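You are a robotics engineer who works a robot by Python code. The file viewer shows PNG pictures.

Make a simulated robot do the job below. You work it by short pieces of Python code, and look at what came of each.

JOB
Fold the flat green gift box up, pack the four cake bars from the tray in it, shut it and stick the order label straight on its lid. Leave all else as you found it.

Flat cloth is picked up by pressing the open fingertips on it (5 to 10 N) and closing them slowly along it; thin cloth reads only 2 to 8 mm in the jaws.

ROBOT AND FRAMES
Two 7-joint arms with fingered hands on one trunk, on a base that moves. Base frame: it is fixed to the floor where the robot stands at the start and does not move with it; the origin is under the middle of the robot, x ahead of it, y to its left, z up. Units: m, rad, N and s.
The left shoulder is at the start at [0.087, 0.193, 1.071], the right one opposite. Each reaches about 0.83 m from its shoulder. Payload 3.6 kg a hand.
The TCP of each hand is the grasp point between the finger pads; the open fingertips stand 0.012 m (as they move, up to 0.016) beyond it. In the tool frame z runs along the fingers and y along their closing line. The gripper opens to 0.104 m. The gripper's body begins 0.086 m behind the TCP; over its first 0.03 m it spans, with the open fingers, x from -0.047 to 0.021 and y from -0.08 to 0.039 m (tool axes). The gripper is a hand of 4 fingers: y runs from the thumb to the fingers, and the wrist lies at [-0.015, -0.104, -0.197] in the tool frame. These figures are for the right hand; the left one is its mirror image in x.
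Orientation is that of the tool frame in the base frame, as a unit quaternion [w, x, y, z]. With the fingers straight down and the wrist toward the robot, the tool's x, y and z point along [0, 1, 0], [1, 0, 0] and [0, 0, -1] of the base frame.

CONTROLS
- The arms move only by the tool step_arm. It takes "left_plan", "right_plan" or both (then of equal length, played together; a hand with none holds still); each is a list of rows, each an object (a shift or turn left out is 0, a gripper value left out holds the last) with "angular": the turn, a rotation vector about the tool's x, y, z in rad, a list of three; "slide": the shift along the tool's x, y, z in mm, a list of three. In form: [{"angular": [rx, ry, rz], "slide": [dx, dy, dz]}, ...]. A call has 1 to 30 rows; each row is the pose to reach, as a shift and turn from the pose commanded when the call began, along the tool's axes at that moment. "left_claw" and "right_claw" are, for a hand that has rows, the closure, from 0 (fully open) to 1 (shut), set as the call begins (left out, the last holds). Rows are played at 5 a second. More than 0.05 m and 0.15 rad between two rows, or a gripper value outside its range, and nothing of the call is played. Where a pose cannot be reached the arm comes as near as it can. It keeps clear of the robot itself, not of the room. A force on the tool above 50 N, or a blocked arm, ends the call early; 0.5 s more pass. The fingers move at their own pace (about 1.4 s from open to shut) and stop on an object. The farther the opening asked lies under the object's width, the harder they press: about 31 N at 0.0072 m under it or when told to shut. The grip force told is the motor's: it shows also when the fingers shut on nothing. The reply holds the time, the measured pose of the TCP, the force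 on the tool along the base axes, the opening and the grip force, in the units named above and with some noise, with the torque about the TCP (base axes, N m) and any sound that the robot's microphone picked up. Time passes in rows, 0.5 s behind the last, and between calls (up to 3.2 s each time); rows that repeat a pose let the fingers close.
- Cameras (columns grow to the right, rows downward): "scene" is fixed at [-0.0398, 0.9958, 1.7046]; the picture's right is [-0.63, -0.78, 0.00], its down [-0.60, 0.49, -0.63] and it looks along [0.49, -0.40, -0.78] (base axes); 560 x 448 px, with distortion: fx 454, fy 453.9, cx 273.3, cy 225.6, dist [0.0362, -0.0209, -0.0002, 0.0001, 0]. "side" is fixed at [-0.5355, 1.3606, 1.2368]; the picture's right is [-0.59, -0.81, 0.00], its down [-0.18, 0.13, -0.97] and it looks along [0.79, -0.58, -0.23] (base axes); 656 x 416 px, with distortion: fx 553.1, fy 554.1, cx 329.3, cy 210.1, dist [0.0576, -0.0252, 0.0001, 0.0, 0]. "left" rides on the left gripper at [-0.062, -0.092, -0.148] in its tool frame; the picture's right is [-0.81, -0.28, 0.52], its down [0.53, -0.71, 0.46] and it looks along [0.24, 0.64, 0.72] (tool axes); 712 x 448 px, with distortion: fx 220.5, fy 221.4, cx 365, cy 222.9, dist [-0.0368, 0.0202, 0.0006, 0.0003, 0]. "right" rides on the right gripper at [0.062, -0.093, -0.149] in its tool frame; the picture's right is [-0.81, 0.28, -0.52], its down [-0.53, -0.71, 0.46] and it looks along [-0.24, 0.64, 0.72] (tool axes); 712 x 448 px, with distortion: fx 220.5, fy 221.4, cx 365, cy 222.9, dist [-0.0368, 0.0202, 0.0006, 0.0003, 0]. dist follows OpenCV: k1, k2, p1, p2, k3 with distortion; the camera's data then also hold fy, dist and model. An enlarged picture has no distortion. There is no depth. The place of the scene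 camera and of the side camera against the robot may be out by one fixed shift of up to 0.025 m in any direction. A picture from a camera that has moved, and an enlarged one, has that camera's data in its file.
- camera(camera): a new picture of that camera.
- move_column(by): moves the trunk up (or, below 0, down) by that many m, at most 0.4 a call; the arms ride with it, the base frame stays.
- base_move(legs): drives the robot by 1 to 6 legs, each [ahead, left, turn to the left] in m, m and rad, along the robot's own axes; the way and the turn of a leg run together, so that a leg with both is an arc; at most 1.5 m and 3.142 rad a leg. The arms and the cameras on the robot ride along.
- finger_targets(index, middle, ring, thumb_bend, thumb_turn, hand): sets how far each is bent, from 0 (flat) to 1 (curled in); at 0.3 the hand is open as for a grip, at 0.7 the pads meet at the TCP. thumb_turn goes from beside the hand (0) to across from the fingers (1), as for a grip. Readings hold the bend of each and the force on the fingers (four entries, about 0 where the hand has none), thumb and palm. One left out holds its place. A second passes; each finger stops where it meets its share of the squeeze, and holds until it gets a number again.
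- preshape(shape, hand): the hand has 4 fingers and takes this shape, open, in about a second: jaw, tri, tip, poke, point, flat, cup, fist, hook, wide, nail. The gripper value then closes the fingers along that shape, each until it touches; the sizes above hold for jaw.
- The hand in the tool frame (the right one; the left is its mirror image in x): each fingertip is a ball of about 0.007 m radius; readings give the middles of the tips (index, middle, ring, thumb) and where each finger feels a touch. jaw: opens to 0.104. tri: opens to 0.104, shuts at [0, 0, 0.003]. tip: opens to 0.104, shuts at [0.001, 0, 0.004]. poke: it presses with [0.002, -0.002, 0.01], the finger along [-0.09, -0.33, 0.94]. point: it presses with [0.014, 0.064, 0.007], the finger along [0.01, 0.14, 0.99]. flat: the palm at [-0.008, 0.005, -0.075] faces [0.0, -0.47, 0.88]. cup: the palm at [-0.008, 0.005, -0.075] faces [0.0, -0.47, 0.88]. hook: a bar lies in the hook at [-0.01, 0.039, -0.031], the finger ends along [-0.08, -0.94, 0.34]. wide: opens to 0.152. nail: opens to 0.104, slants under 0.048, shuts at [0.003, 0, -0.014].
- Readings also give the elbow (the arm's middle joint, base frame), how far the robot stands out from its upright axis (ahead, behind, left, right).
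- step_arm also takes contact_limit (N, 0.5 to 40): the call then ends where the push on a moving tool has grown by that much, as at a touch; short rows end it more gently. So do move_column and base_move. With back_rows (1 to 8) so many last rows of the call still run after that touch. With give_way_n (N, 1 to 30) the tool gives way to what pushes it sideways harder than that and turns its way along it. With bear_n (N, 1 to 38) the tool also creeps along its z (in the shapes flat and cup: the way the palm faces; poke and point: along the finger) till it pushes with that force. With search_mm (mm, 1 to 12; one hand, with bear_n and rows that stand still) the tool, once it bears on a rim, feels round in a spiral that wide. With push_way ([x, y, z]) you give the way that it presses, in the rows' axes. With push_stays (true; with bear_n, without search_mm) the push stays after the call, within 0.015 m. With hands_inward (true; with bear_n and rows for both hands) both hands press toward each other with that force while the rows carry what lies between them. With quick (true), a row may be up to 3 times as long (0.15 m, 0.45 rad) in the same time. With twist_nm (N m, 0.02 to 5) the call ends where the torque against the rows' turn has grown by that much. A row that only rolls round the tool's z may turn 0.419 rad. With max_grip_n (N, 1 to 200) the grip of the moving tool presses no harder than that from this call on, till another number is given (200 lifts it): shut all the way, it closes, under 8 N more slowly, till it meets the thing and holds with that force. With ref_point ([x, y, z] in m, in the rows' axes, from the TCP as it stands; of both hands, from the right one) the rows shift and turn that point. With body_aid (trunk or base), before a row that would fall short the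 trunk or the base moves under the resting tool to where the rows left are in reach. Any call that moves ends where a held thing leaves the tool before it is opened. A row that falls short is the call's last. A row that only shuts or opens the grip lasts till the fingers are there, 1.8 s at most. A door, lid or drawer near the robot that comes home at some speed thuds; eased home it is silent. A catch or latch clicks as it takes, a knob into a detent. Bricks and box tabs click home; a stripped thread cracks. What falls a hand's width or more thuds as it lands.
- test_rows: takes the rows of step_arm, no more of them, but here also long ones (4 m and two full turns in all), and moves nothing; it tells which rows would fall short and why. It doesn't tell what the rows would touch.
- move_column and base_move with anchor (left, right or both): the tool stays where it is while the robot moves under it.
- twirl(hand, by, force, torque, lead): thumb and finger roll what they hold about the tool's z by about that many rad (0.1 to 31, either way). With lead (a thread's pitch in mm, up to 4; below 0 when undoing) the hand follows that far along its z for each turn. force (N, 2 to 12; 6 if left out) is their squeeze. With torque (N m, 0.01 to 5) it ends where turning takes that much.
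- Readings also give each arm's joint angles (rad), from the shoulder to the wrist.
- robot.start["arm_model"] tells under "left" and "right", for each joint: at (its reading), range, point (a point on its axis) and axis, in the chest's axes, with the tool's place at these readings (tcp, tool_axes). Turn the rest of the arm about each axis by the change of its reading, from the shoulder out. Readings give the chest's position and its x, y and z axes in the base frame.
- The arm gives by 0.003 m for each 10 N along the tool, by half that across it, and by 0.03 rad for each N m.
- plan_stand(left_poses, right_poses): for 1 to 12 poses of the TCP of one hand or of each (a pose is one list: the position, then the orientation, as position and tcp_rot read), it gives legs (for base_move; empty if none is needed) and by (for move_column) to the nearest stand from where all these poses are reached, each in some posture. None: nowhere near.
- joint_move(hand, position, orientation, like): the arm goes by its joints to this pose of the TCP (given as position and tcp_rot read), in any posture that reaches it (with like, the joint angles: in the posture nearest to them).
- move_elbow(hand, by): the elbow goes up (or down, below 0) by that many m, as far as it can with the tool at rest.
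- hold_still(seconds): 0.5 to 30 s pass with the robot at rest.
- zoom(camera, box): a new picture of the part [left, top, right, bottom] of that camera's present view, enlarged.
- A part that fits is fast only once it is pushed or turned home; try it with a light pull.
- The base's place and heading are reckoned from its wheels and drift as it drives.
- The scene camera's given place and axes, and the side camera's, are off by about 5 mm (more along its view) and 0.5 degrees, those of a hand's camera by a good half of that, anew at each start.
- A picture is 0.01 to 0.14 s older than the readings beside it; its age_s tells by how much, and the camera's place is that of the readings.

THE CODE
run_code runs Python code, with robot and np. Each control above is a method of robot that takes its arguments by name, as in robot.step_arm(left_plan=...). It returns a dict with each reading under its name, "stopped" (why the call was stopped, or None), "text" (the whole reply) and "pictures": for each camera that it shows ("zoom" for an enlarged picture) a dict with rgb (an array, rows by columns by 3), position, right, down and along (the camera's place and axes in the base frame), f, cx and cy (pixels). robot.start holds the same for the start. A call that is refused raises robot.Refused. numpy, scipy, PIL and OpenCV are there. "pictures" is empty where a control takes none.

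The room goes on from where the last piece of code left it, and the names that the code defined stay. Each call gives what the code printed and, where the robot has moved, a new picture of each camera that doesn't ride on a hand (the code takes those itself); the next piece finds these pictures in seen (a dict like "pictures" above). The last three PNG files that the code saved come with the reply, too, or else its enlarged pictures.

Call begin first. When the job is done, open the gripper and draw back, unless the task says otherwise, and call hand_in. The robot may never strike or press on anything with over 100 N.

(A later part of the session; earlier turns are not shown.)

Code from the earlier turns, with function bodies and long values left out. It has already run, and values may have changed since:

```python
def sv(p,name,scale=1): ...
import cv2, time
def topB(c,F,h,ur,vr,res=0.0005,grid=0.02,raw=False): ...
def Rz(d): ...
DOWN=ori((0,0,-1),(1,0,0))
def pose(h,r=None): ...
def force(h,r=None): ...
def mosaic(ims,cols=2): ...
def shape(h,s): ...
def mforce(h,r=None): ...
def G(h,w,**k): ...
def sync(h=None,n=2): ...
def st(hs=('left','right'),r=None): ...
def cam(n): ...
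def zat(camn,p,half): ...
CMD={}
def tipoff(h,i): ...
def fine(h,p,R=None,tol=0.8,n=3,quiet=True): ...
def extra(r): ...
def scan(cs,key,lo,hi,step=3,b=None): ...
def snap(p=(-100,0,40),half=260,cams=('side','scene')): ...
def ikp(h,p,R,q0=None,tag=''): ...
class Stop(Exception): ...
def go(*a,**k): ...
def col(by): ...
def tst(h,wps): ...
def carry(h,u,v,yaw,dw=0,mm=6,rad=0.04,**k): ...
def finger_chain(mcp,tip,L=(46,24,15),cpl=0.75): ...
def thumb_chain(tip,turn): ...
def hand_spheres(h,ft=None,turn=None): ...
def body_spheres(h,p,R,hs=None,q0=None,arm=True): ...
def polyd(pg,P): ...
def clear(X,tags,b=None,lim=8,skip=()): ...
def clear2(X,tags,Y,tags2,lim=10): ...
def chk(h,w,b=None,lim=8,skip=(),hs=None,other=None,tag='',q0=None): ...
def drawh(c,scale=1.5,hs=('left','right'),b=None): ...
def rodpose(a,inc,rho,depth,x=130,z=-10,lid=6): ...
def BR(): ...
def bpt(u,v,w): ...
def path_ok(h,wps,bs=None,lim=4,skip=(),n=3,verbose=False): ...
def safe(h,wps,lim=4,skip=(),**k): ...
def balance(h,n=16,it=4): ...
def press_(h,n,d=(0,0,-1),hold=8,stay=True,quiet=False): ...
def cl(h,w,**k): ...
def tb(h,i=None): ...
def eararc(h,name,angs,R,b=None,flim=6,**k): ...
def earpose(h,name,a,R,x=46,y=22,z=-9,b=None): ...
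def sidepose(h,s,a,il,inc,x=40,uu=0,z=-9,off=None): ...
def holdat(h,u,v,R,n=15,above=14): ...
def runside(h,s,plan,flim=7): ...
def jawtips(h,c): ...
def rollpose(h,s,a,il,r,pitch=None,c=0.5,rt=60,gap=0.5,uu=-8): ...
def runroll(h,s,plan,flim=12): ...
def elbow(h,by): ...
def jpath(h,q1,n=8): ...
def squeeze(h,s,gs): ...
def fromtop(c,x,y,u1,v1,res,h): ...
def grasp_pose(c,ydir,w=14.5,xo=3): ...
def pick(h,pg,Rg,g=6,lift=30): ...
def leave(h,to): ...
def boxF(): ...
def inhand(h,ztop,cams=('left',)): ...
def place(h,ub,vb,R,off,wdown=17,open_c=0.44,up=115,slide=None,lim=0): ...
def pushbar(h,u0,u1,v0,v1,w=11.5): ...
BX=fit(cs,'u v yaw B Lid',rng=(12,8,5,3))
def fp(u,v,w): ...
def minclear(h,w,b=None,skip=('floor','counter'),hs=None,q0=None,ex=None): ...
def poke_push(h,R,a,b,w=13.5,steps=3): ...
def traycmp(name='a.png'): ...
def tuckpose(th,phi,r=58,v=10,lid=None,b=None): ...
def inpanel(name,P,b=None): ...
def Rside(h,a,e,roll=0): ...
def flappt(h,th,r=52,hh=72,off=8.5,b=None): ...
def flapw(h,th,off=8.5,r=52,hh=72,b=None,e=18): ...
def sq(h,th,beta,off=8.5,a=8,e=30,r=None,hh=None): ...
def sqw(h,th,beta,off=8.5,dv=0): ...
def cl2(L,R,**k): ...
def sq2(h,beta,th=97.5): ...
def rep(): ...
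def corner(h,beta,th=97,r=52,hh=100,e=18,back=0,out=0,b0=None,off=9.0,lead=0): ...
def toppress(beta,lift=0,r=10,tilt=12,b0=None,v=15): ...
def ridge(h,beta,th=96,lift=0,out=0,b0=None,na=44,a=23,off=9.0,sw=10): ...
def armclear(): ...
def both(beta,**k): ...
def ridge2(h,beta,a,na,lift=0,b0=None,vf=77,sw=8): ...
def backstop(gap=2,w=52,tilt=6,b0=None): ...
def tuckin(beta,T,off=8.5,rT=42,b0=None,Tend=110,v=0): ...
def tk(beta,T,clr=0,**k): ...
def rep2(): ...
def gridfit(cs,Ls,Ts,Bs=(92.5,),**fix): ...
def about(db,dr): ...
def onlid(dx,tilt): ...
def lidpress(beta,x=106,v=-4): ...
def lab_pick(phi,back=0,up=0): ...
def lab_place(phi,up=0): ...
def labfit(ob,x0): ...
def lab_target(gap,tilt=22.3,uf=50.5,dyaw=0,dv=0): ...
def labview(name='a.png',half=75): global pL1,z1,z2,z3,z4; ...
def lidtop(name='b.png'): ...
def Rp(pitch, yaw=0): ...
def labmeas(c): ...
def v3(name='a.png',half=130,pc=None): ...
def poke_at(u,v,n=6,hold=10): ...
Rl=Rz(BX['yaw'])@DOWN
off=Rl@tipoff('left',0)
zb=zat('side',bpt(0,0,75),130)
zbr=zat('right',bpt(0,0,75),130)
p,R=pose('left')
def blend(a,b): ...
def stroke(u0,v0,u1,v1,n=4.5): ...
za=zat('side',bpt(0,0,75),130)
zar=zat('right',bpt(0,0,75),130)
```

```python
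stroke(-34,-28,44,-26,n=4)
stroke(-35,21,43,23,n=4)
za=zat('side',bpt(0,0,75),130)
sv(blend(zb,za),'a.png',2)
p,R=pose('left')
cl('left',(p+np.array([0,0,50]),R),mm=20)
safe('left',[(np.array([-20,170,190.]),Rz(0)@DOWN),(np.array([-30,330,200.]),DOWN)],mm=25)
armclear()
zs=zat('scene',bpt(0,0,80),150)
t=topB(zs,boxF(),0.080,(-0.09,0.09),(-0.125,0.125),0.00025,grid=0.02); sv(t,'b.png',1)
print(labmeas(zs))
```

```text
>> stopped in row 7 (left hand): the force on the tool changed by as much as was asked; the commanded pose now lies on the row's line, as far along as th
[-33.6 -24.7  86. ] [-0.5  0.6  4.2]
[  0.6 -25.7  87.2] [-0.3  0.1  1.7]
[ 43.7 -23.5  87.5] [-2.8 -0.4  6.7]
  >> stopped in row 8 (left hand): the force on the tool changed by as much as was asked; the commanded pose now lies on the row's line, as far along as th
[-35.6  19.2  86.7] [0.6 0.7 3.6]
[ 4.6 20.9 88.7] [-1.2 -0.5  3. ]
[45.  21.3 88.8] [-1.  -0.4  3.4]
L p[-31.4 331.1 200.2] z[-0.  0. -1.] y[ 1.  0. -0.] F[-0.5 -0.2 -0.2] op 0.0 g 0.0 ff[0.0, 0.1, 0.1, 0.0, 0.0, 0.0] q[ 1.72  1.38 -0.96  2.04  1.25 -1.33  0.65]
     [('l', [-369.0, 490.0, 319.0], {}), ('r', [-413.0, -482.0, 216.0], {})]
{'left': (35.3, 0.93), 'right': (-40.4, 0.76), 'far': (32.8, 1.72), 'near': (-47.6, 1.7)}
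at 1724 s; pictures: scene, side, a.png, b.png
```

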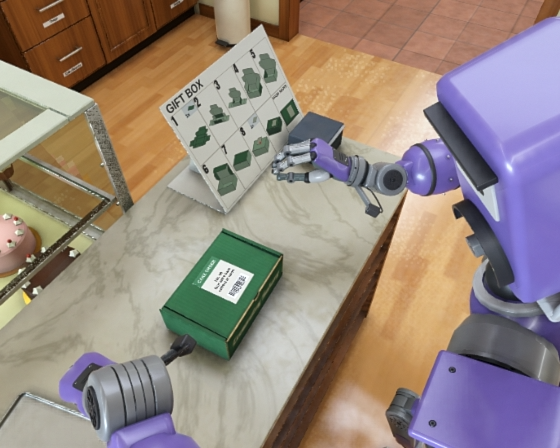

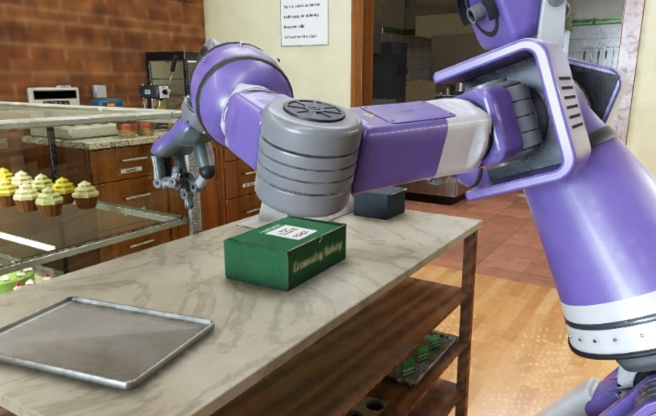

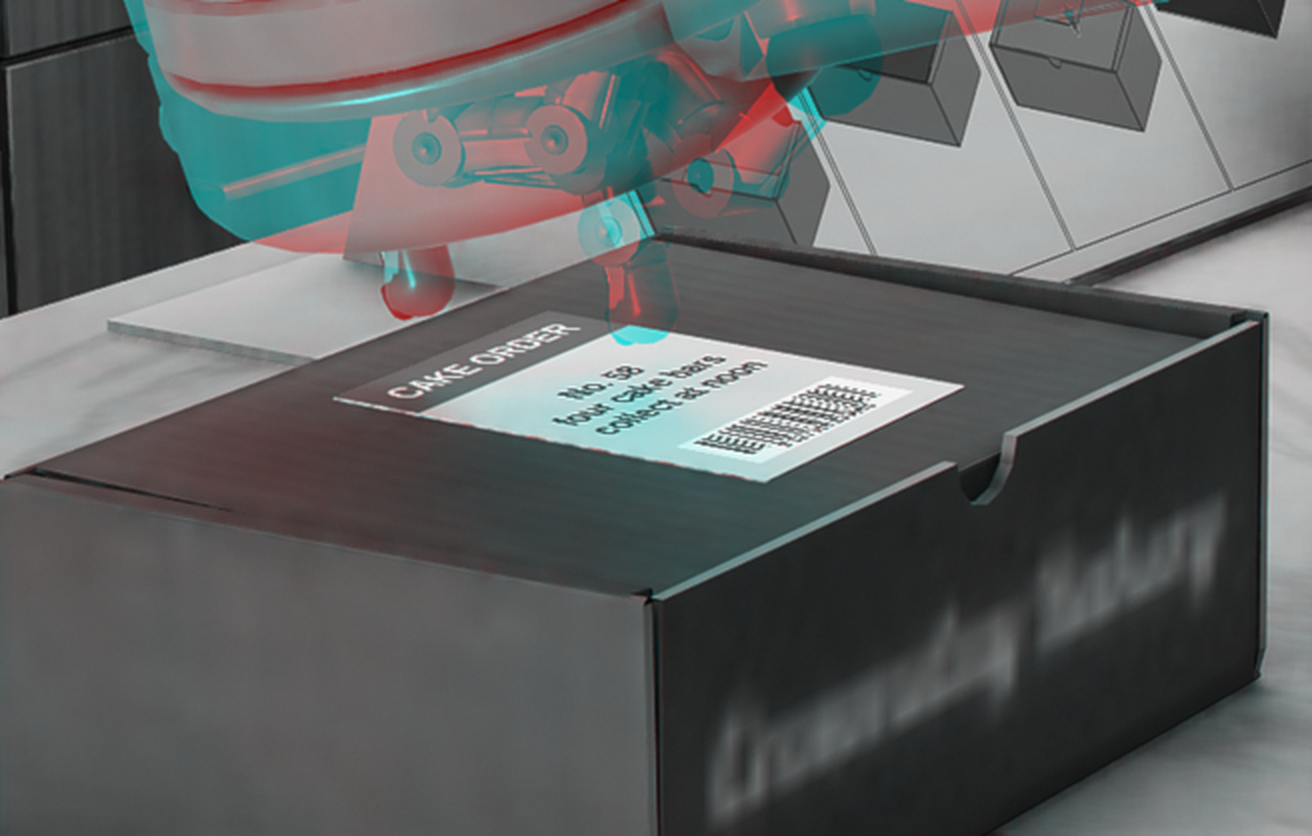

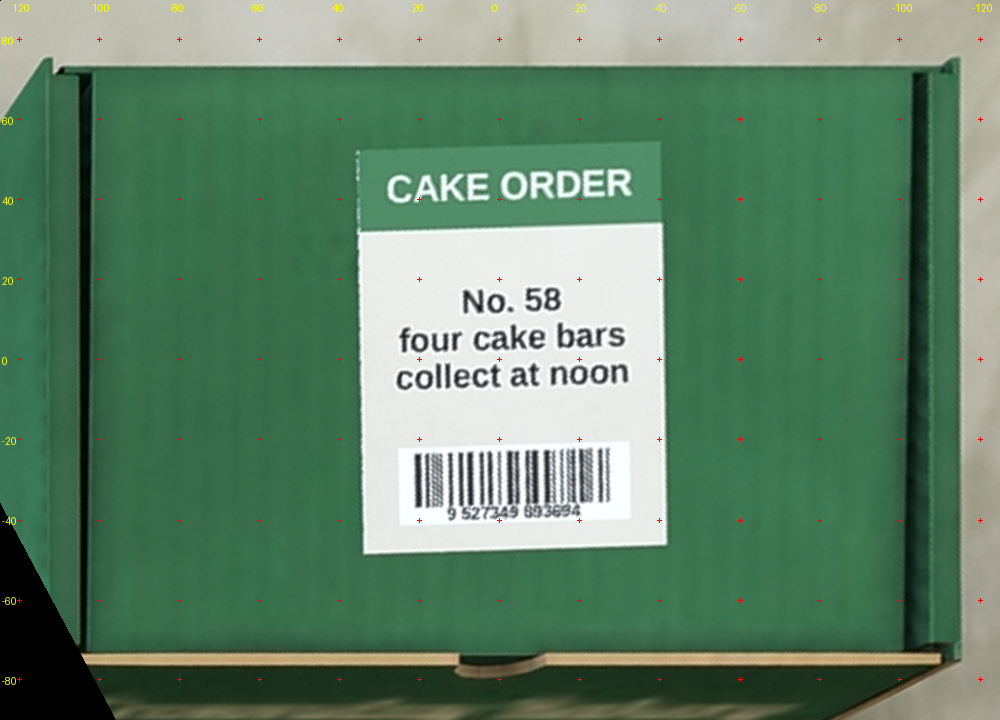

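```python
shape('left','jaw'); shape('right','jaw'); sync('left'); sync('right')
col(0.08)
armclear(); st()
```

```text
chest [-507.   -2.  423.] travel [-0.482, 0.055]
     [('l', [-368.0, 475.0, 362.0], {}), ('r', [-428.0, -459.0, 265.0], {})]
L p[-30.2 331.3 278.3] z[-0. -0. -1.] y[ 1. -0. -0.] F[-0.2 -0.1 -0.3] op 96.0 g 0.0 ff[0.0, 0.1, 0.0, 0.1, 0.0, 0.1] q[ 1.25  1.2  -0.59  1.94  1.14 -1.45  0.56]
R p[  -8.3 -169.3  299.9] z[ 0.81  0.47 -0.34] y[0.3  0.17 0.94] F[-0.  -0.   0.3] op 96.5 g 0.1 ff[0.0, 0.0, 0.0, 0.0, 0.0, 0.1] q[ 0.57  1.07 -0.52  2.12  1.7   0.3  -0.7 ]
at 1731 s; pictures: scene, side
```

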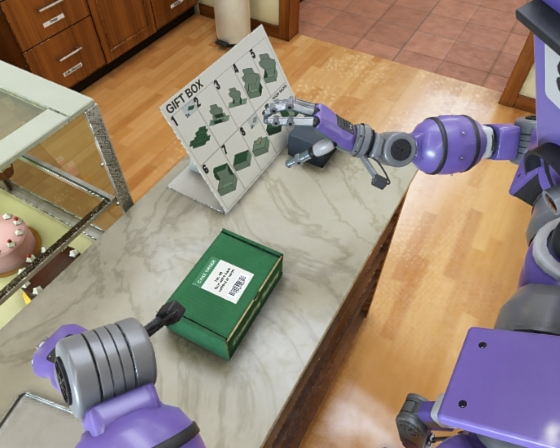

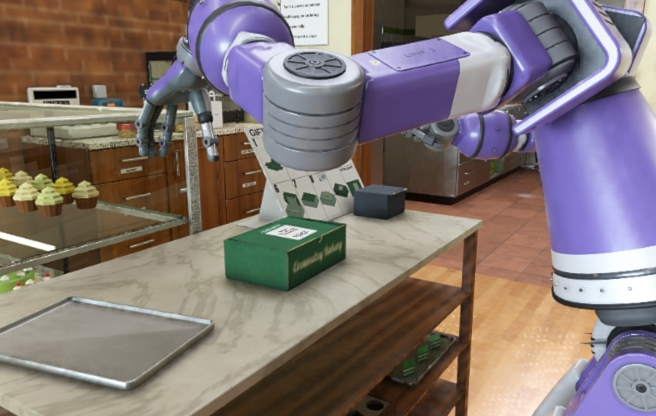

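```python
z0=zat('side',bpt(0,0,50),150)
r=robot.hold_still(seconds=15); print(extra(r))
z1=zat('side',bpt(0,0,50),150)
a=cam('scene'); b=cam('side')
s0=robot.start['pictures']
sv(mosaic([s0['scene']['rgb'],a['rgb'],s0['side']['rgb'],b['rgb']]),'a.png',1)
sv(mosaic([blend(s0['scene'],a),blend(s0['side'],b),blend(z0,z1),zat('scene',bpt(0,0,50),170)['rgb']]),'b.png',1)
traycmp('c.png')
```

```text
at 1750 s; pictures: scene, side, a.png, b.png, c.png
```

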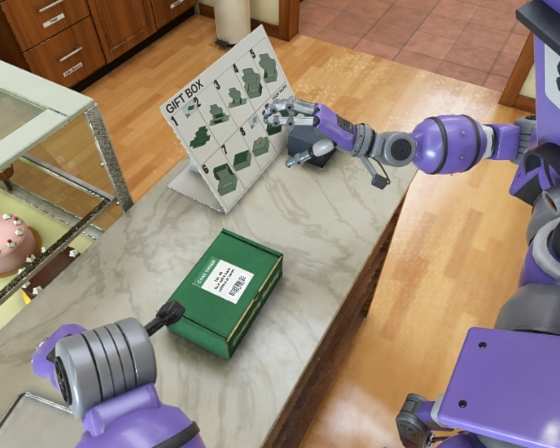

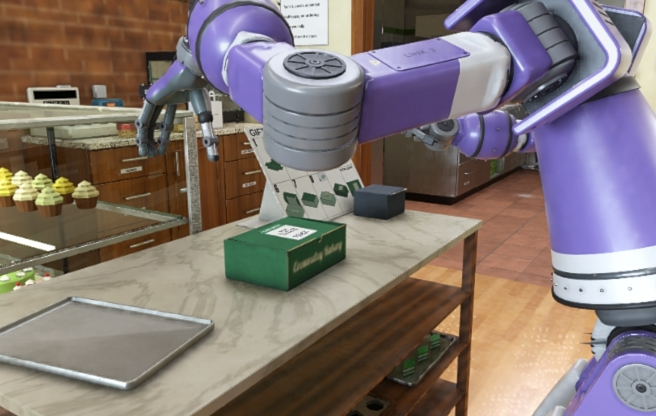

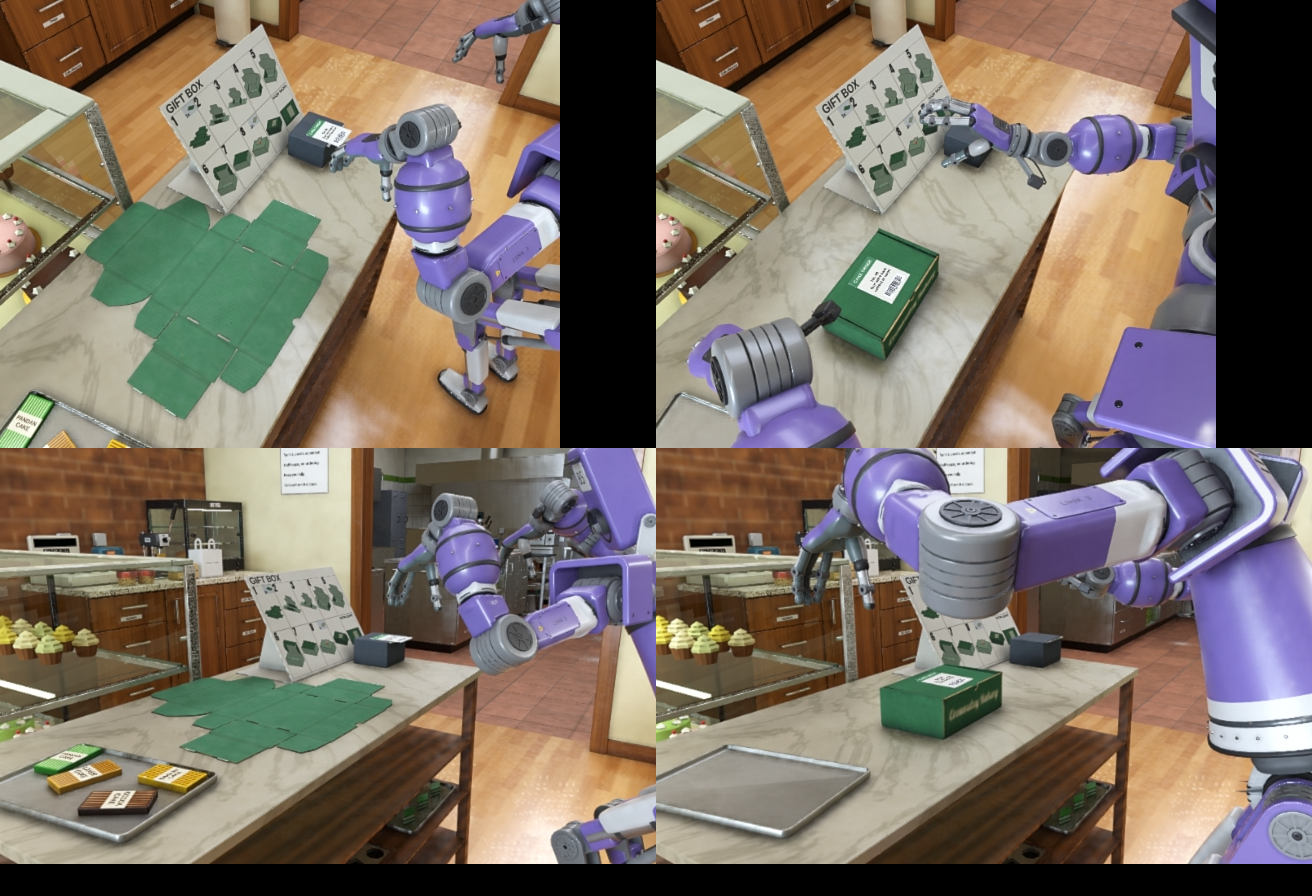

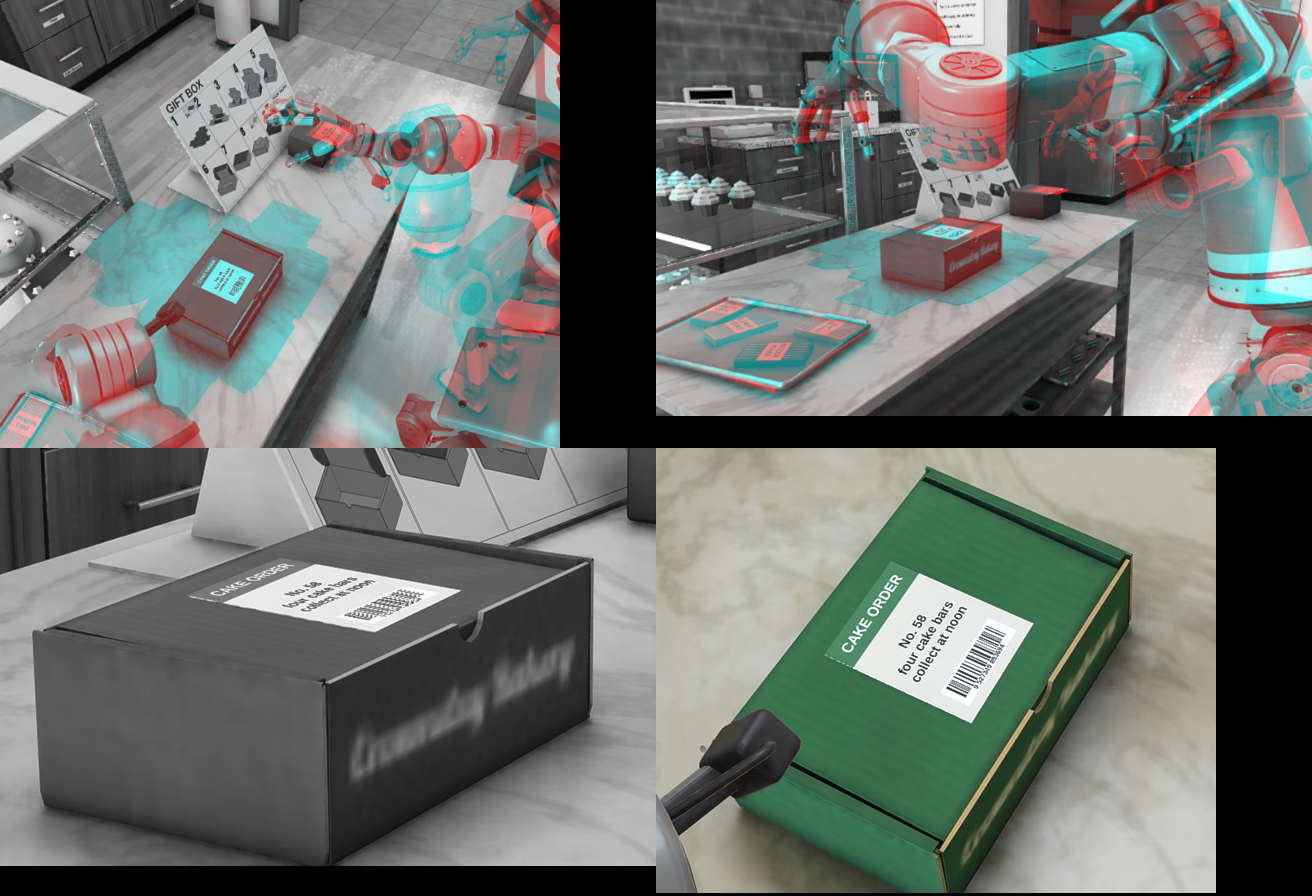

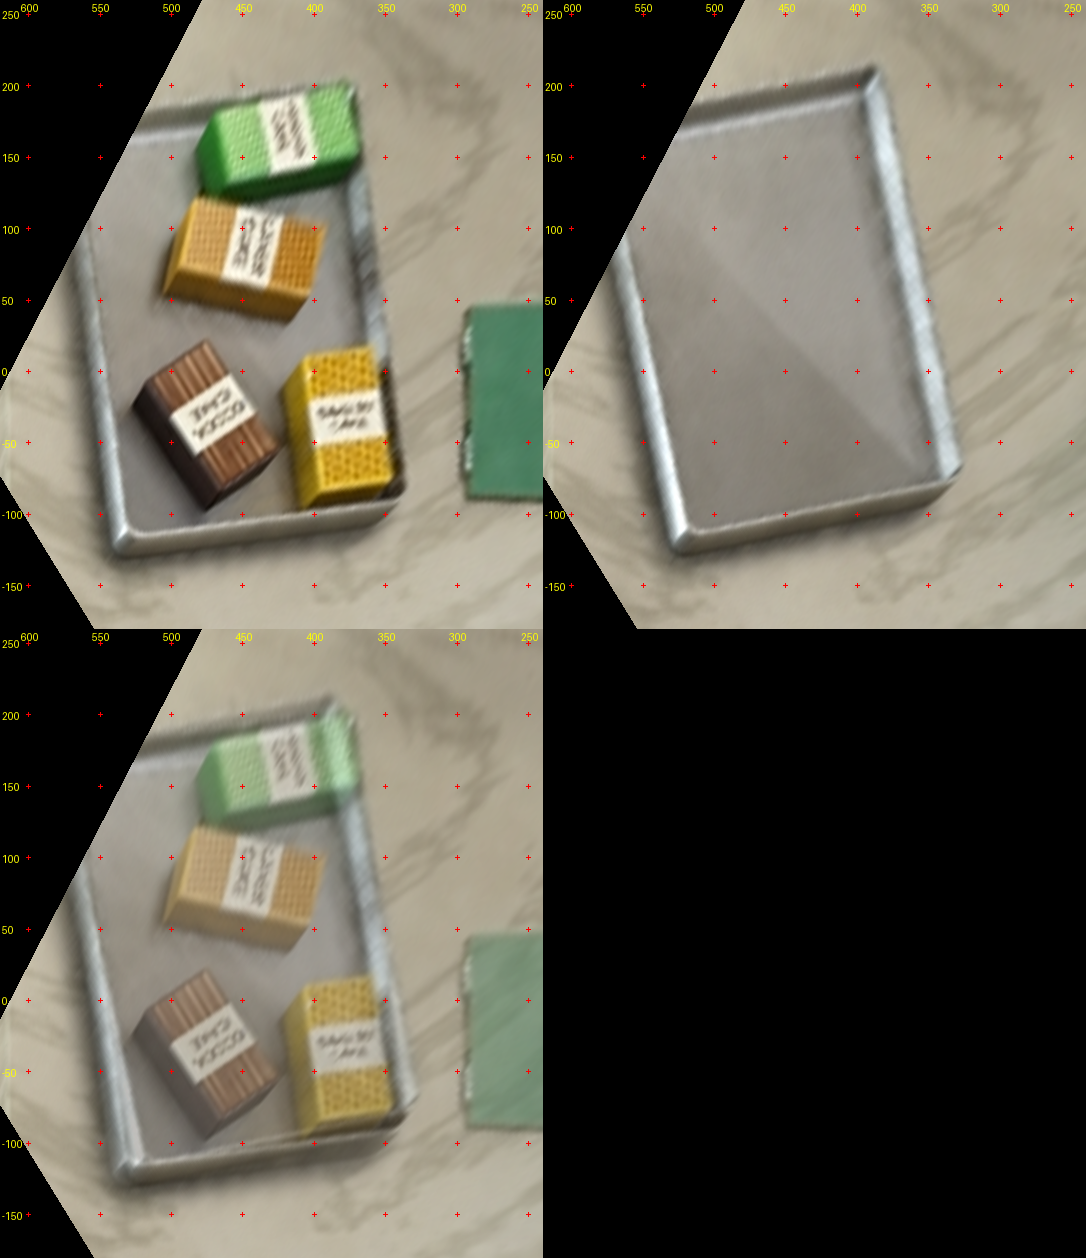

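Request:
hand_in()

```text
Handed in.
```

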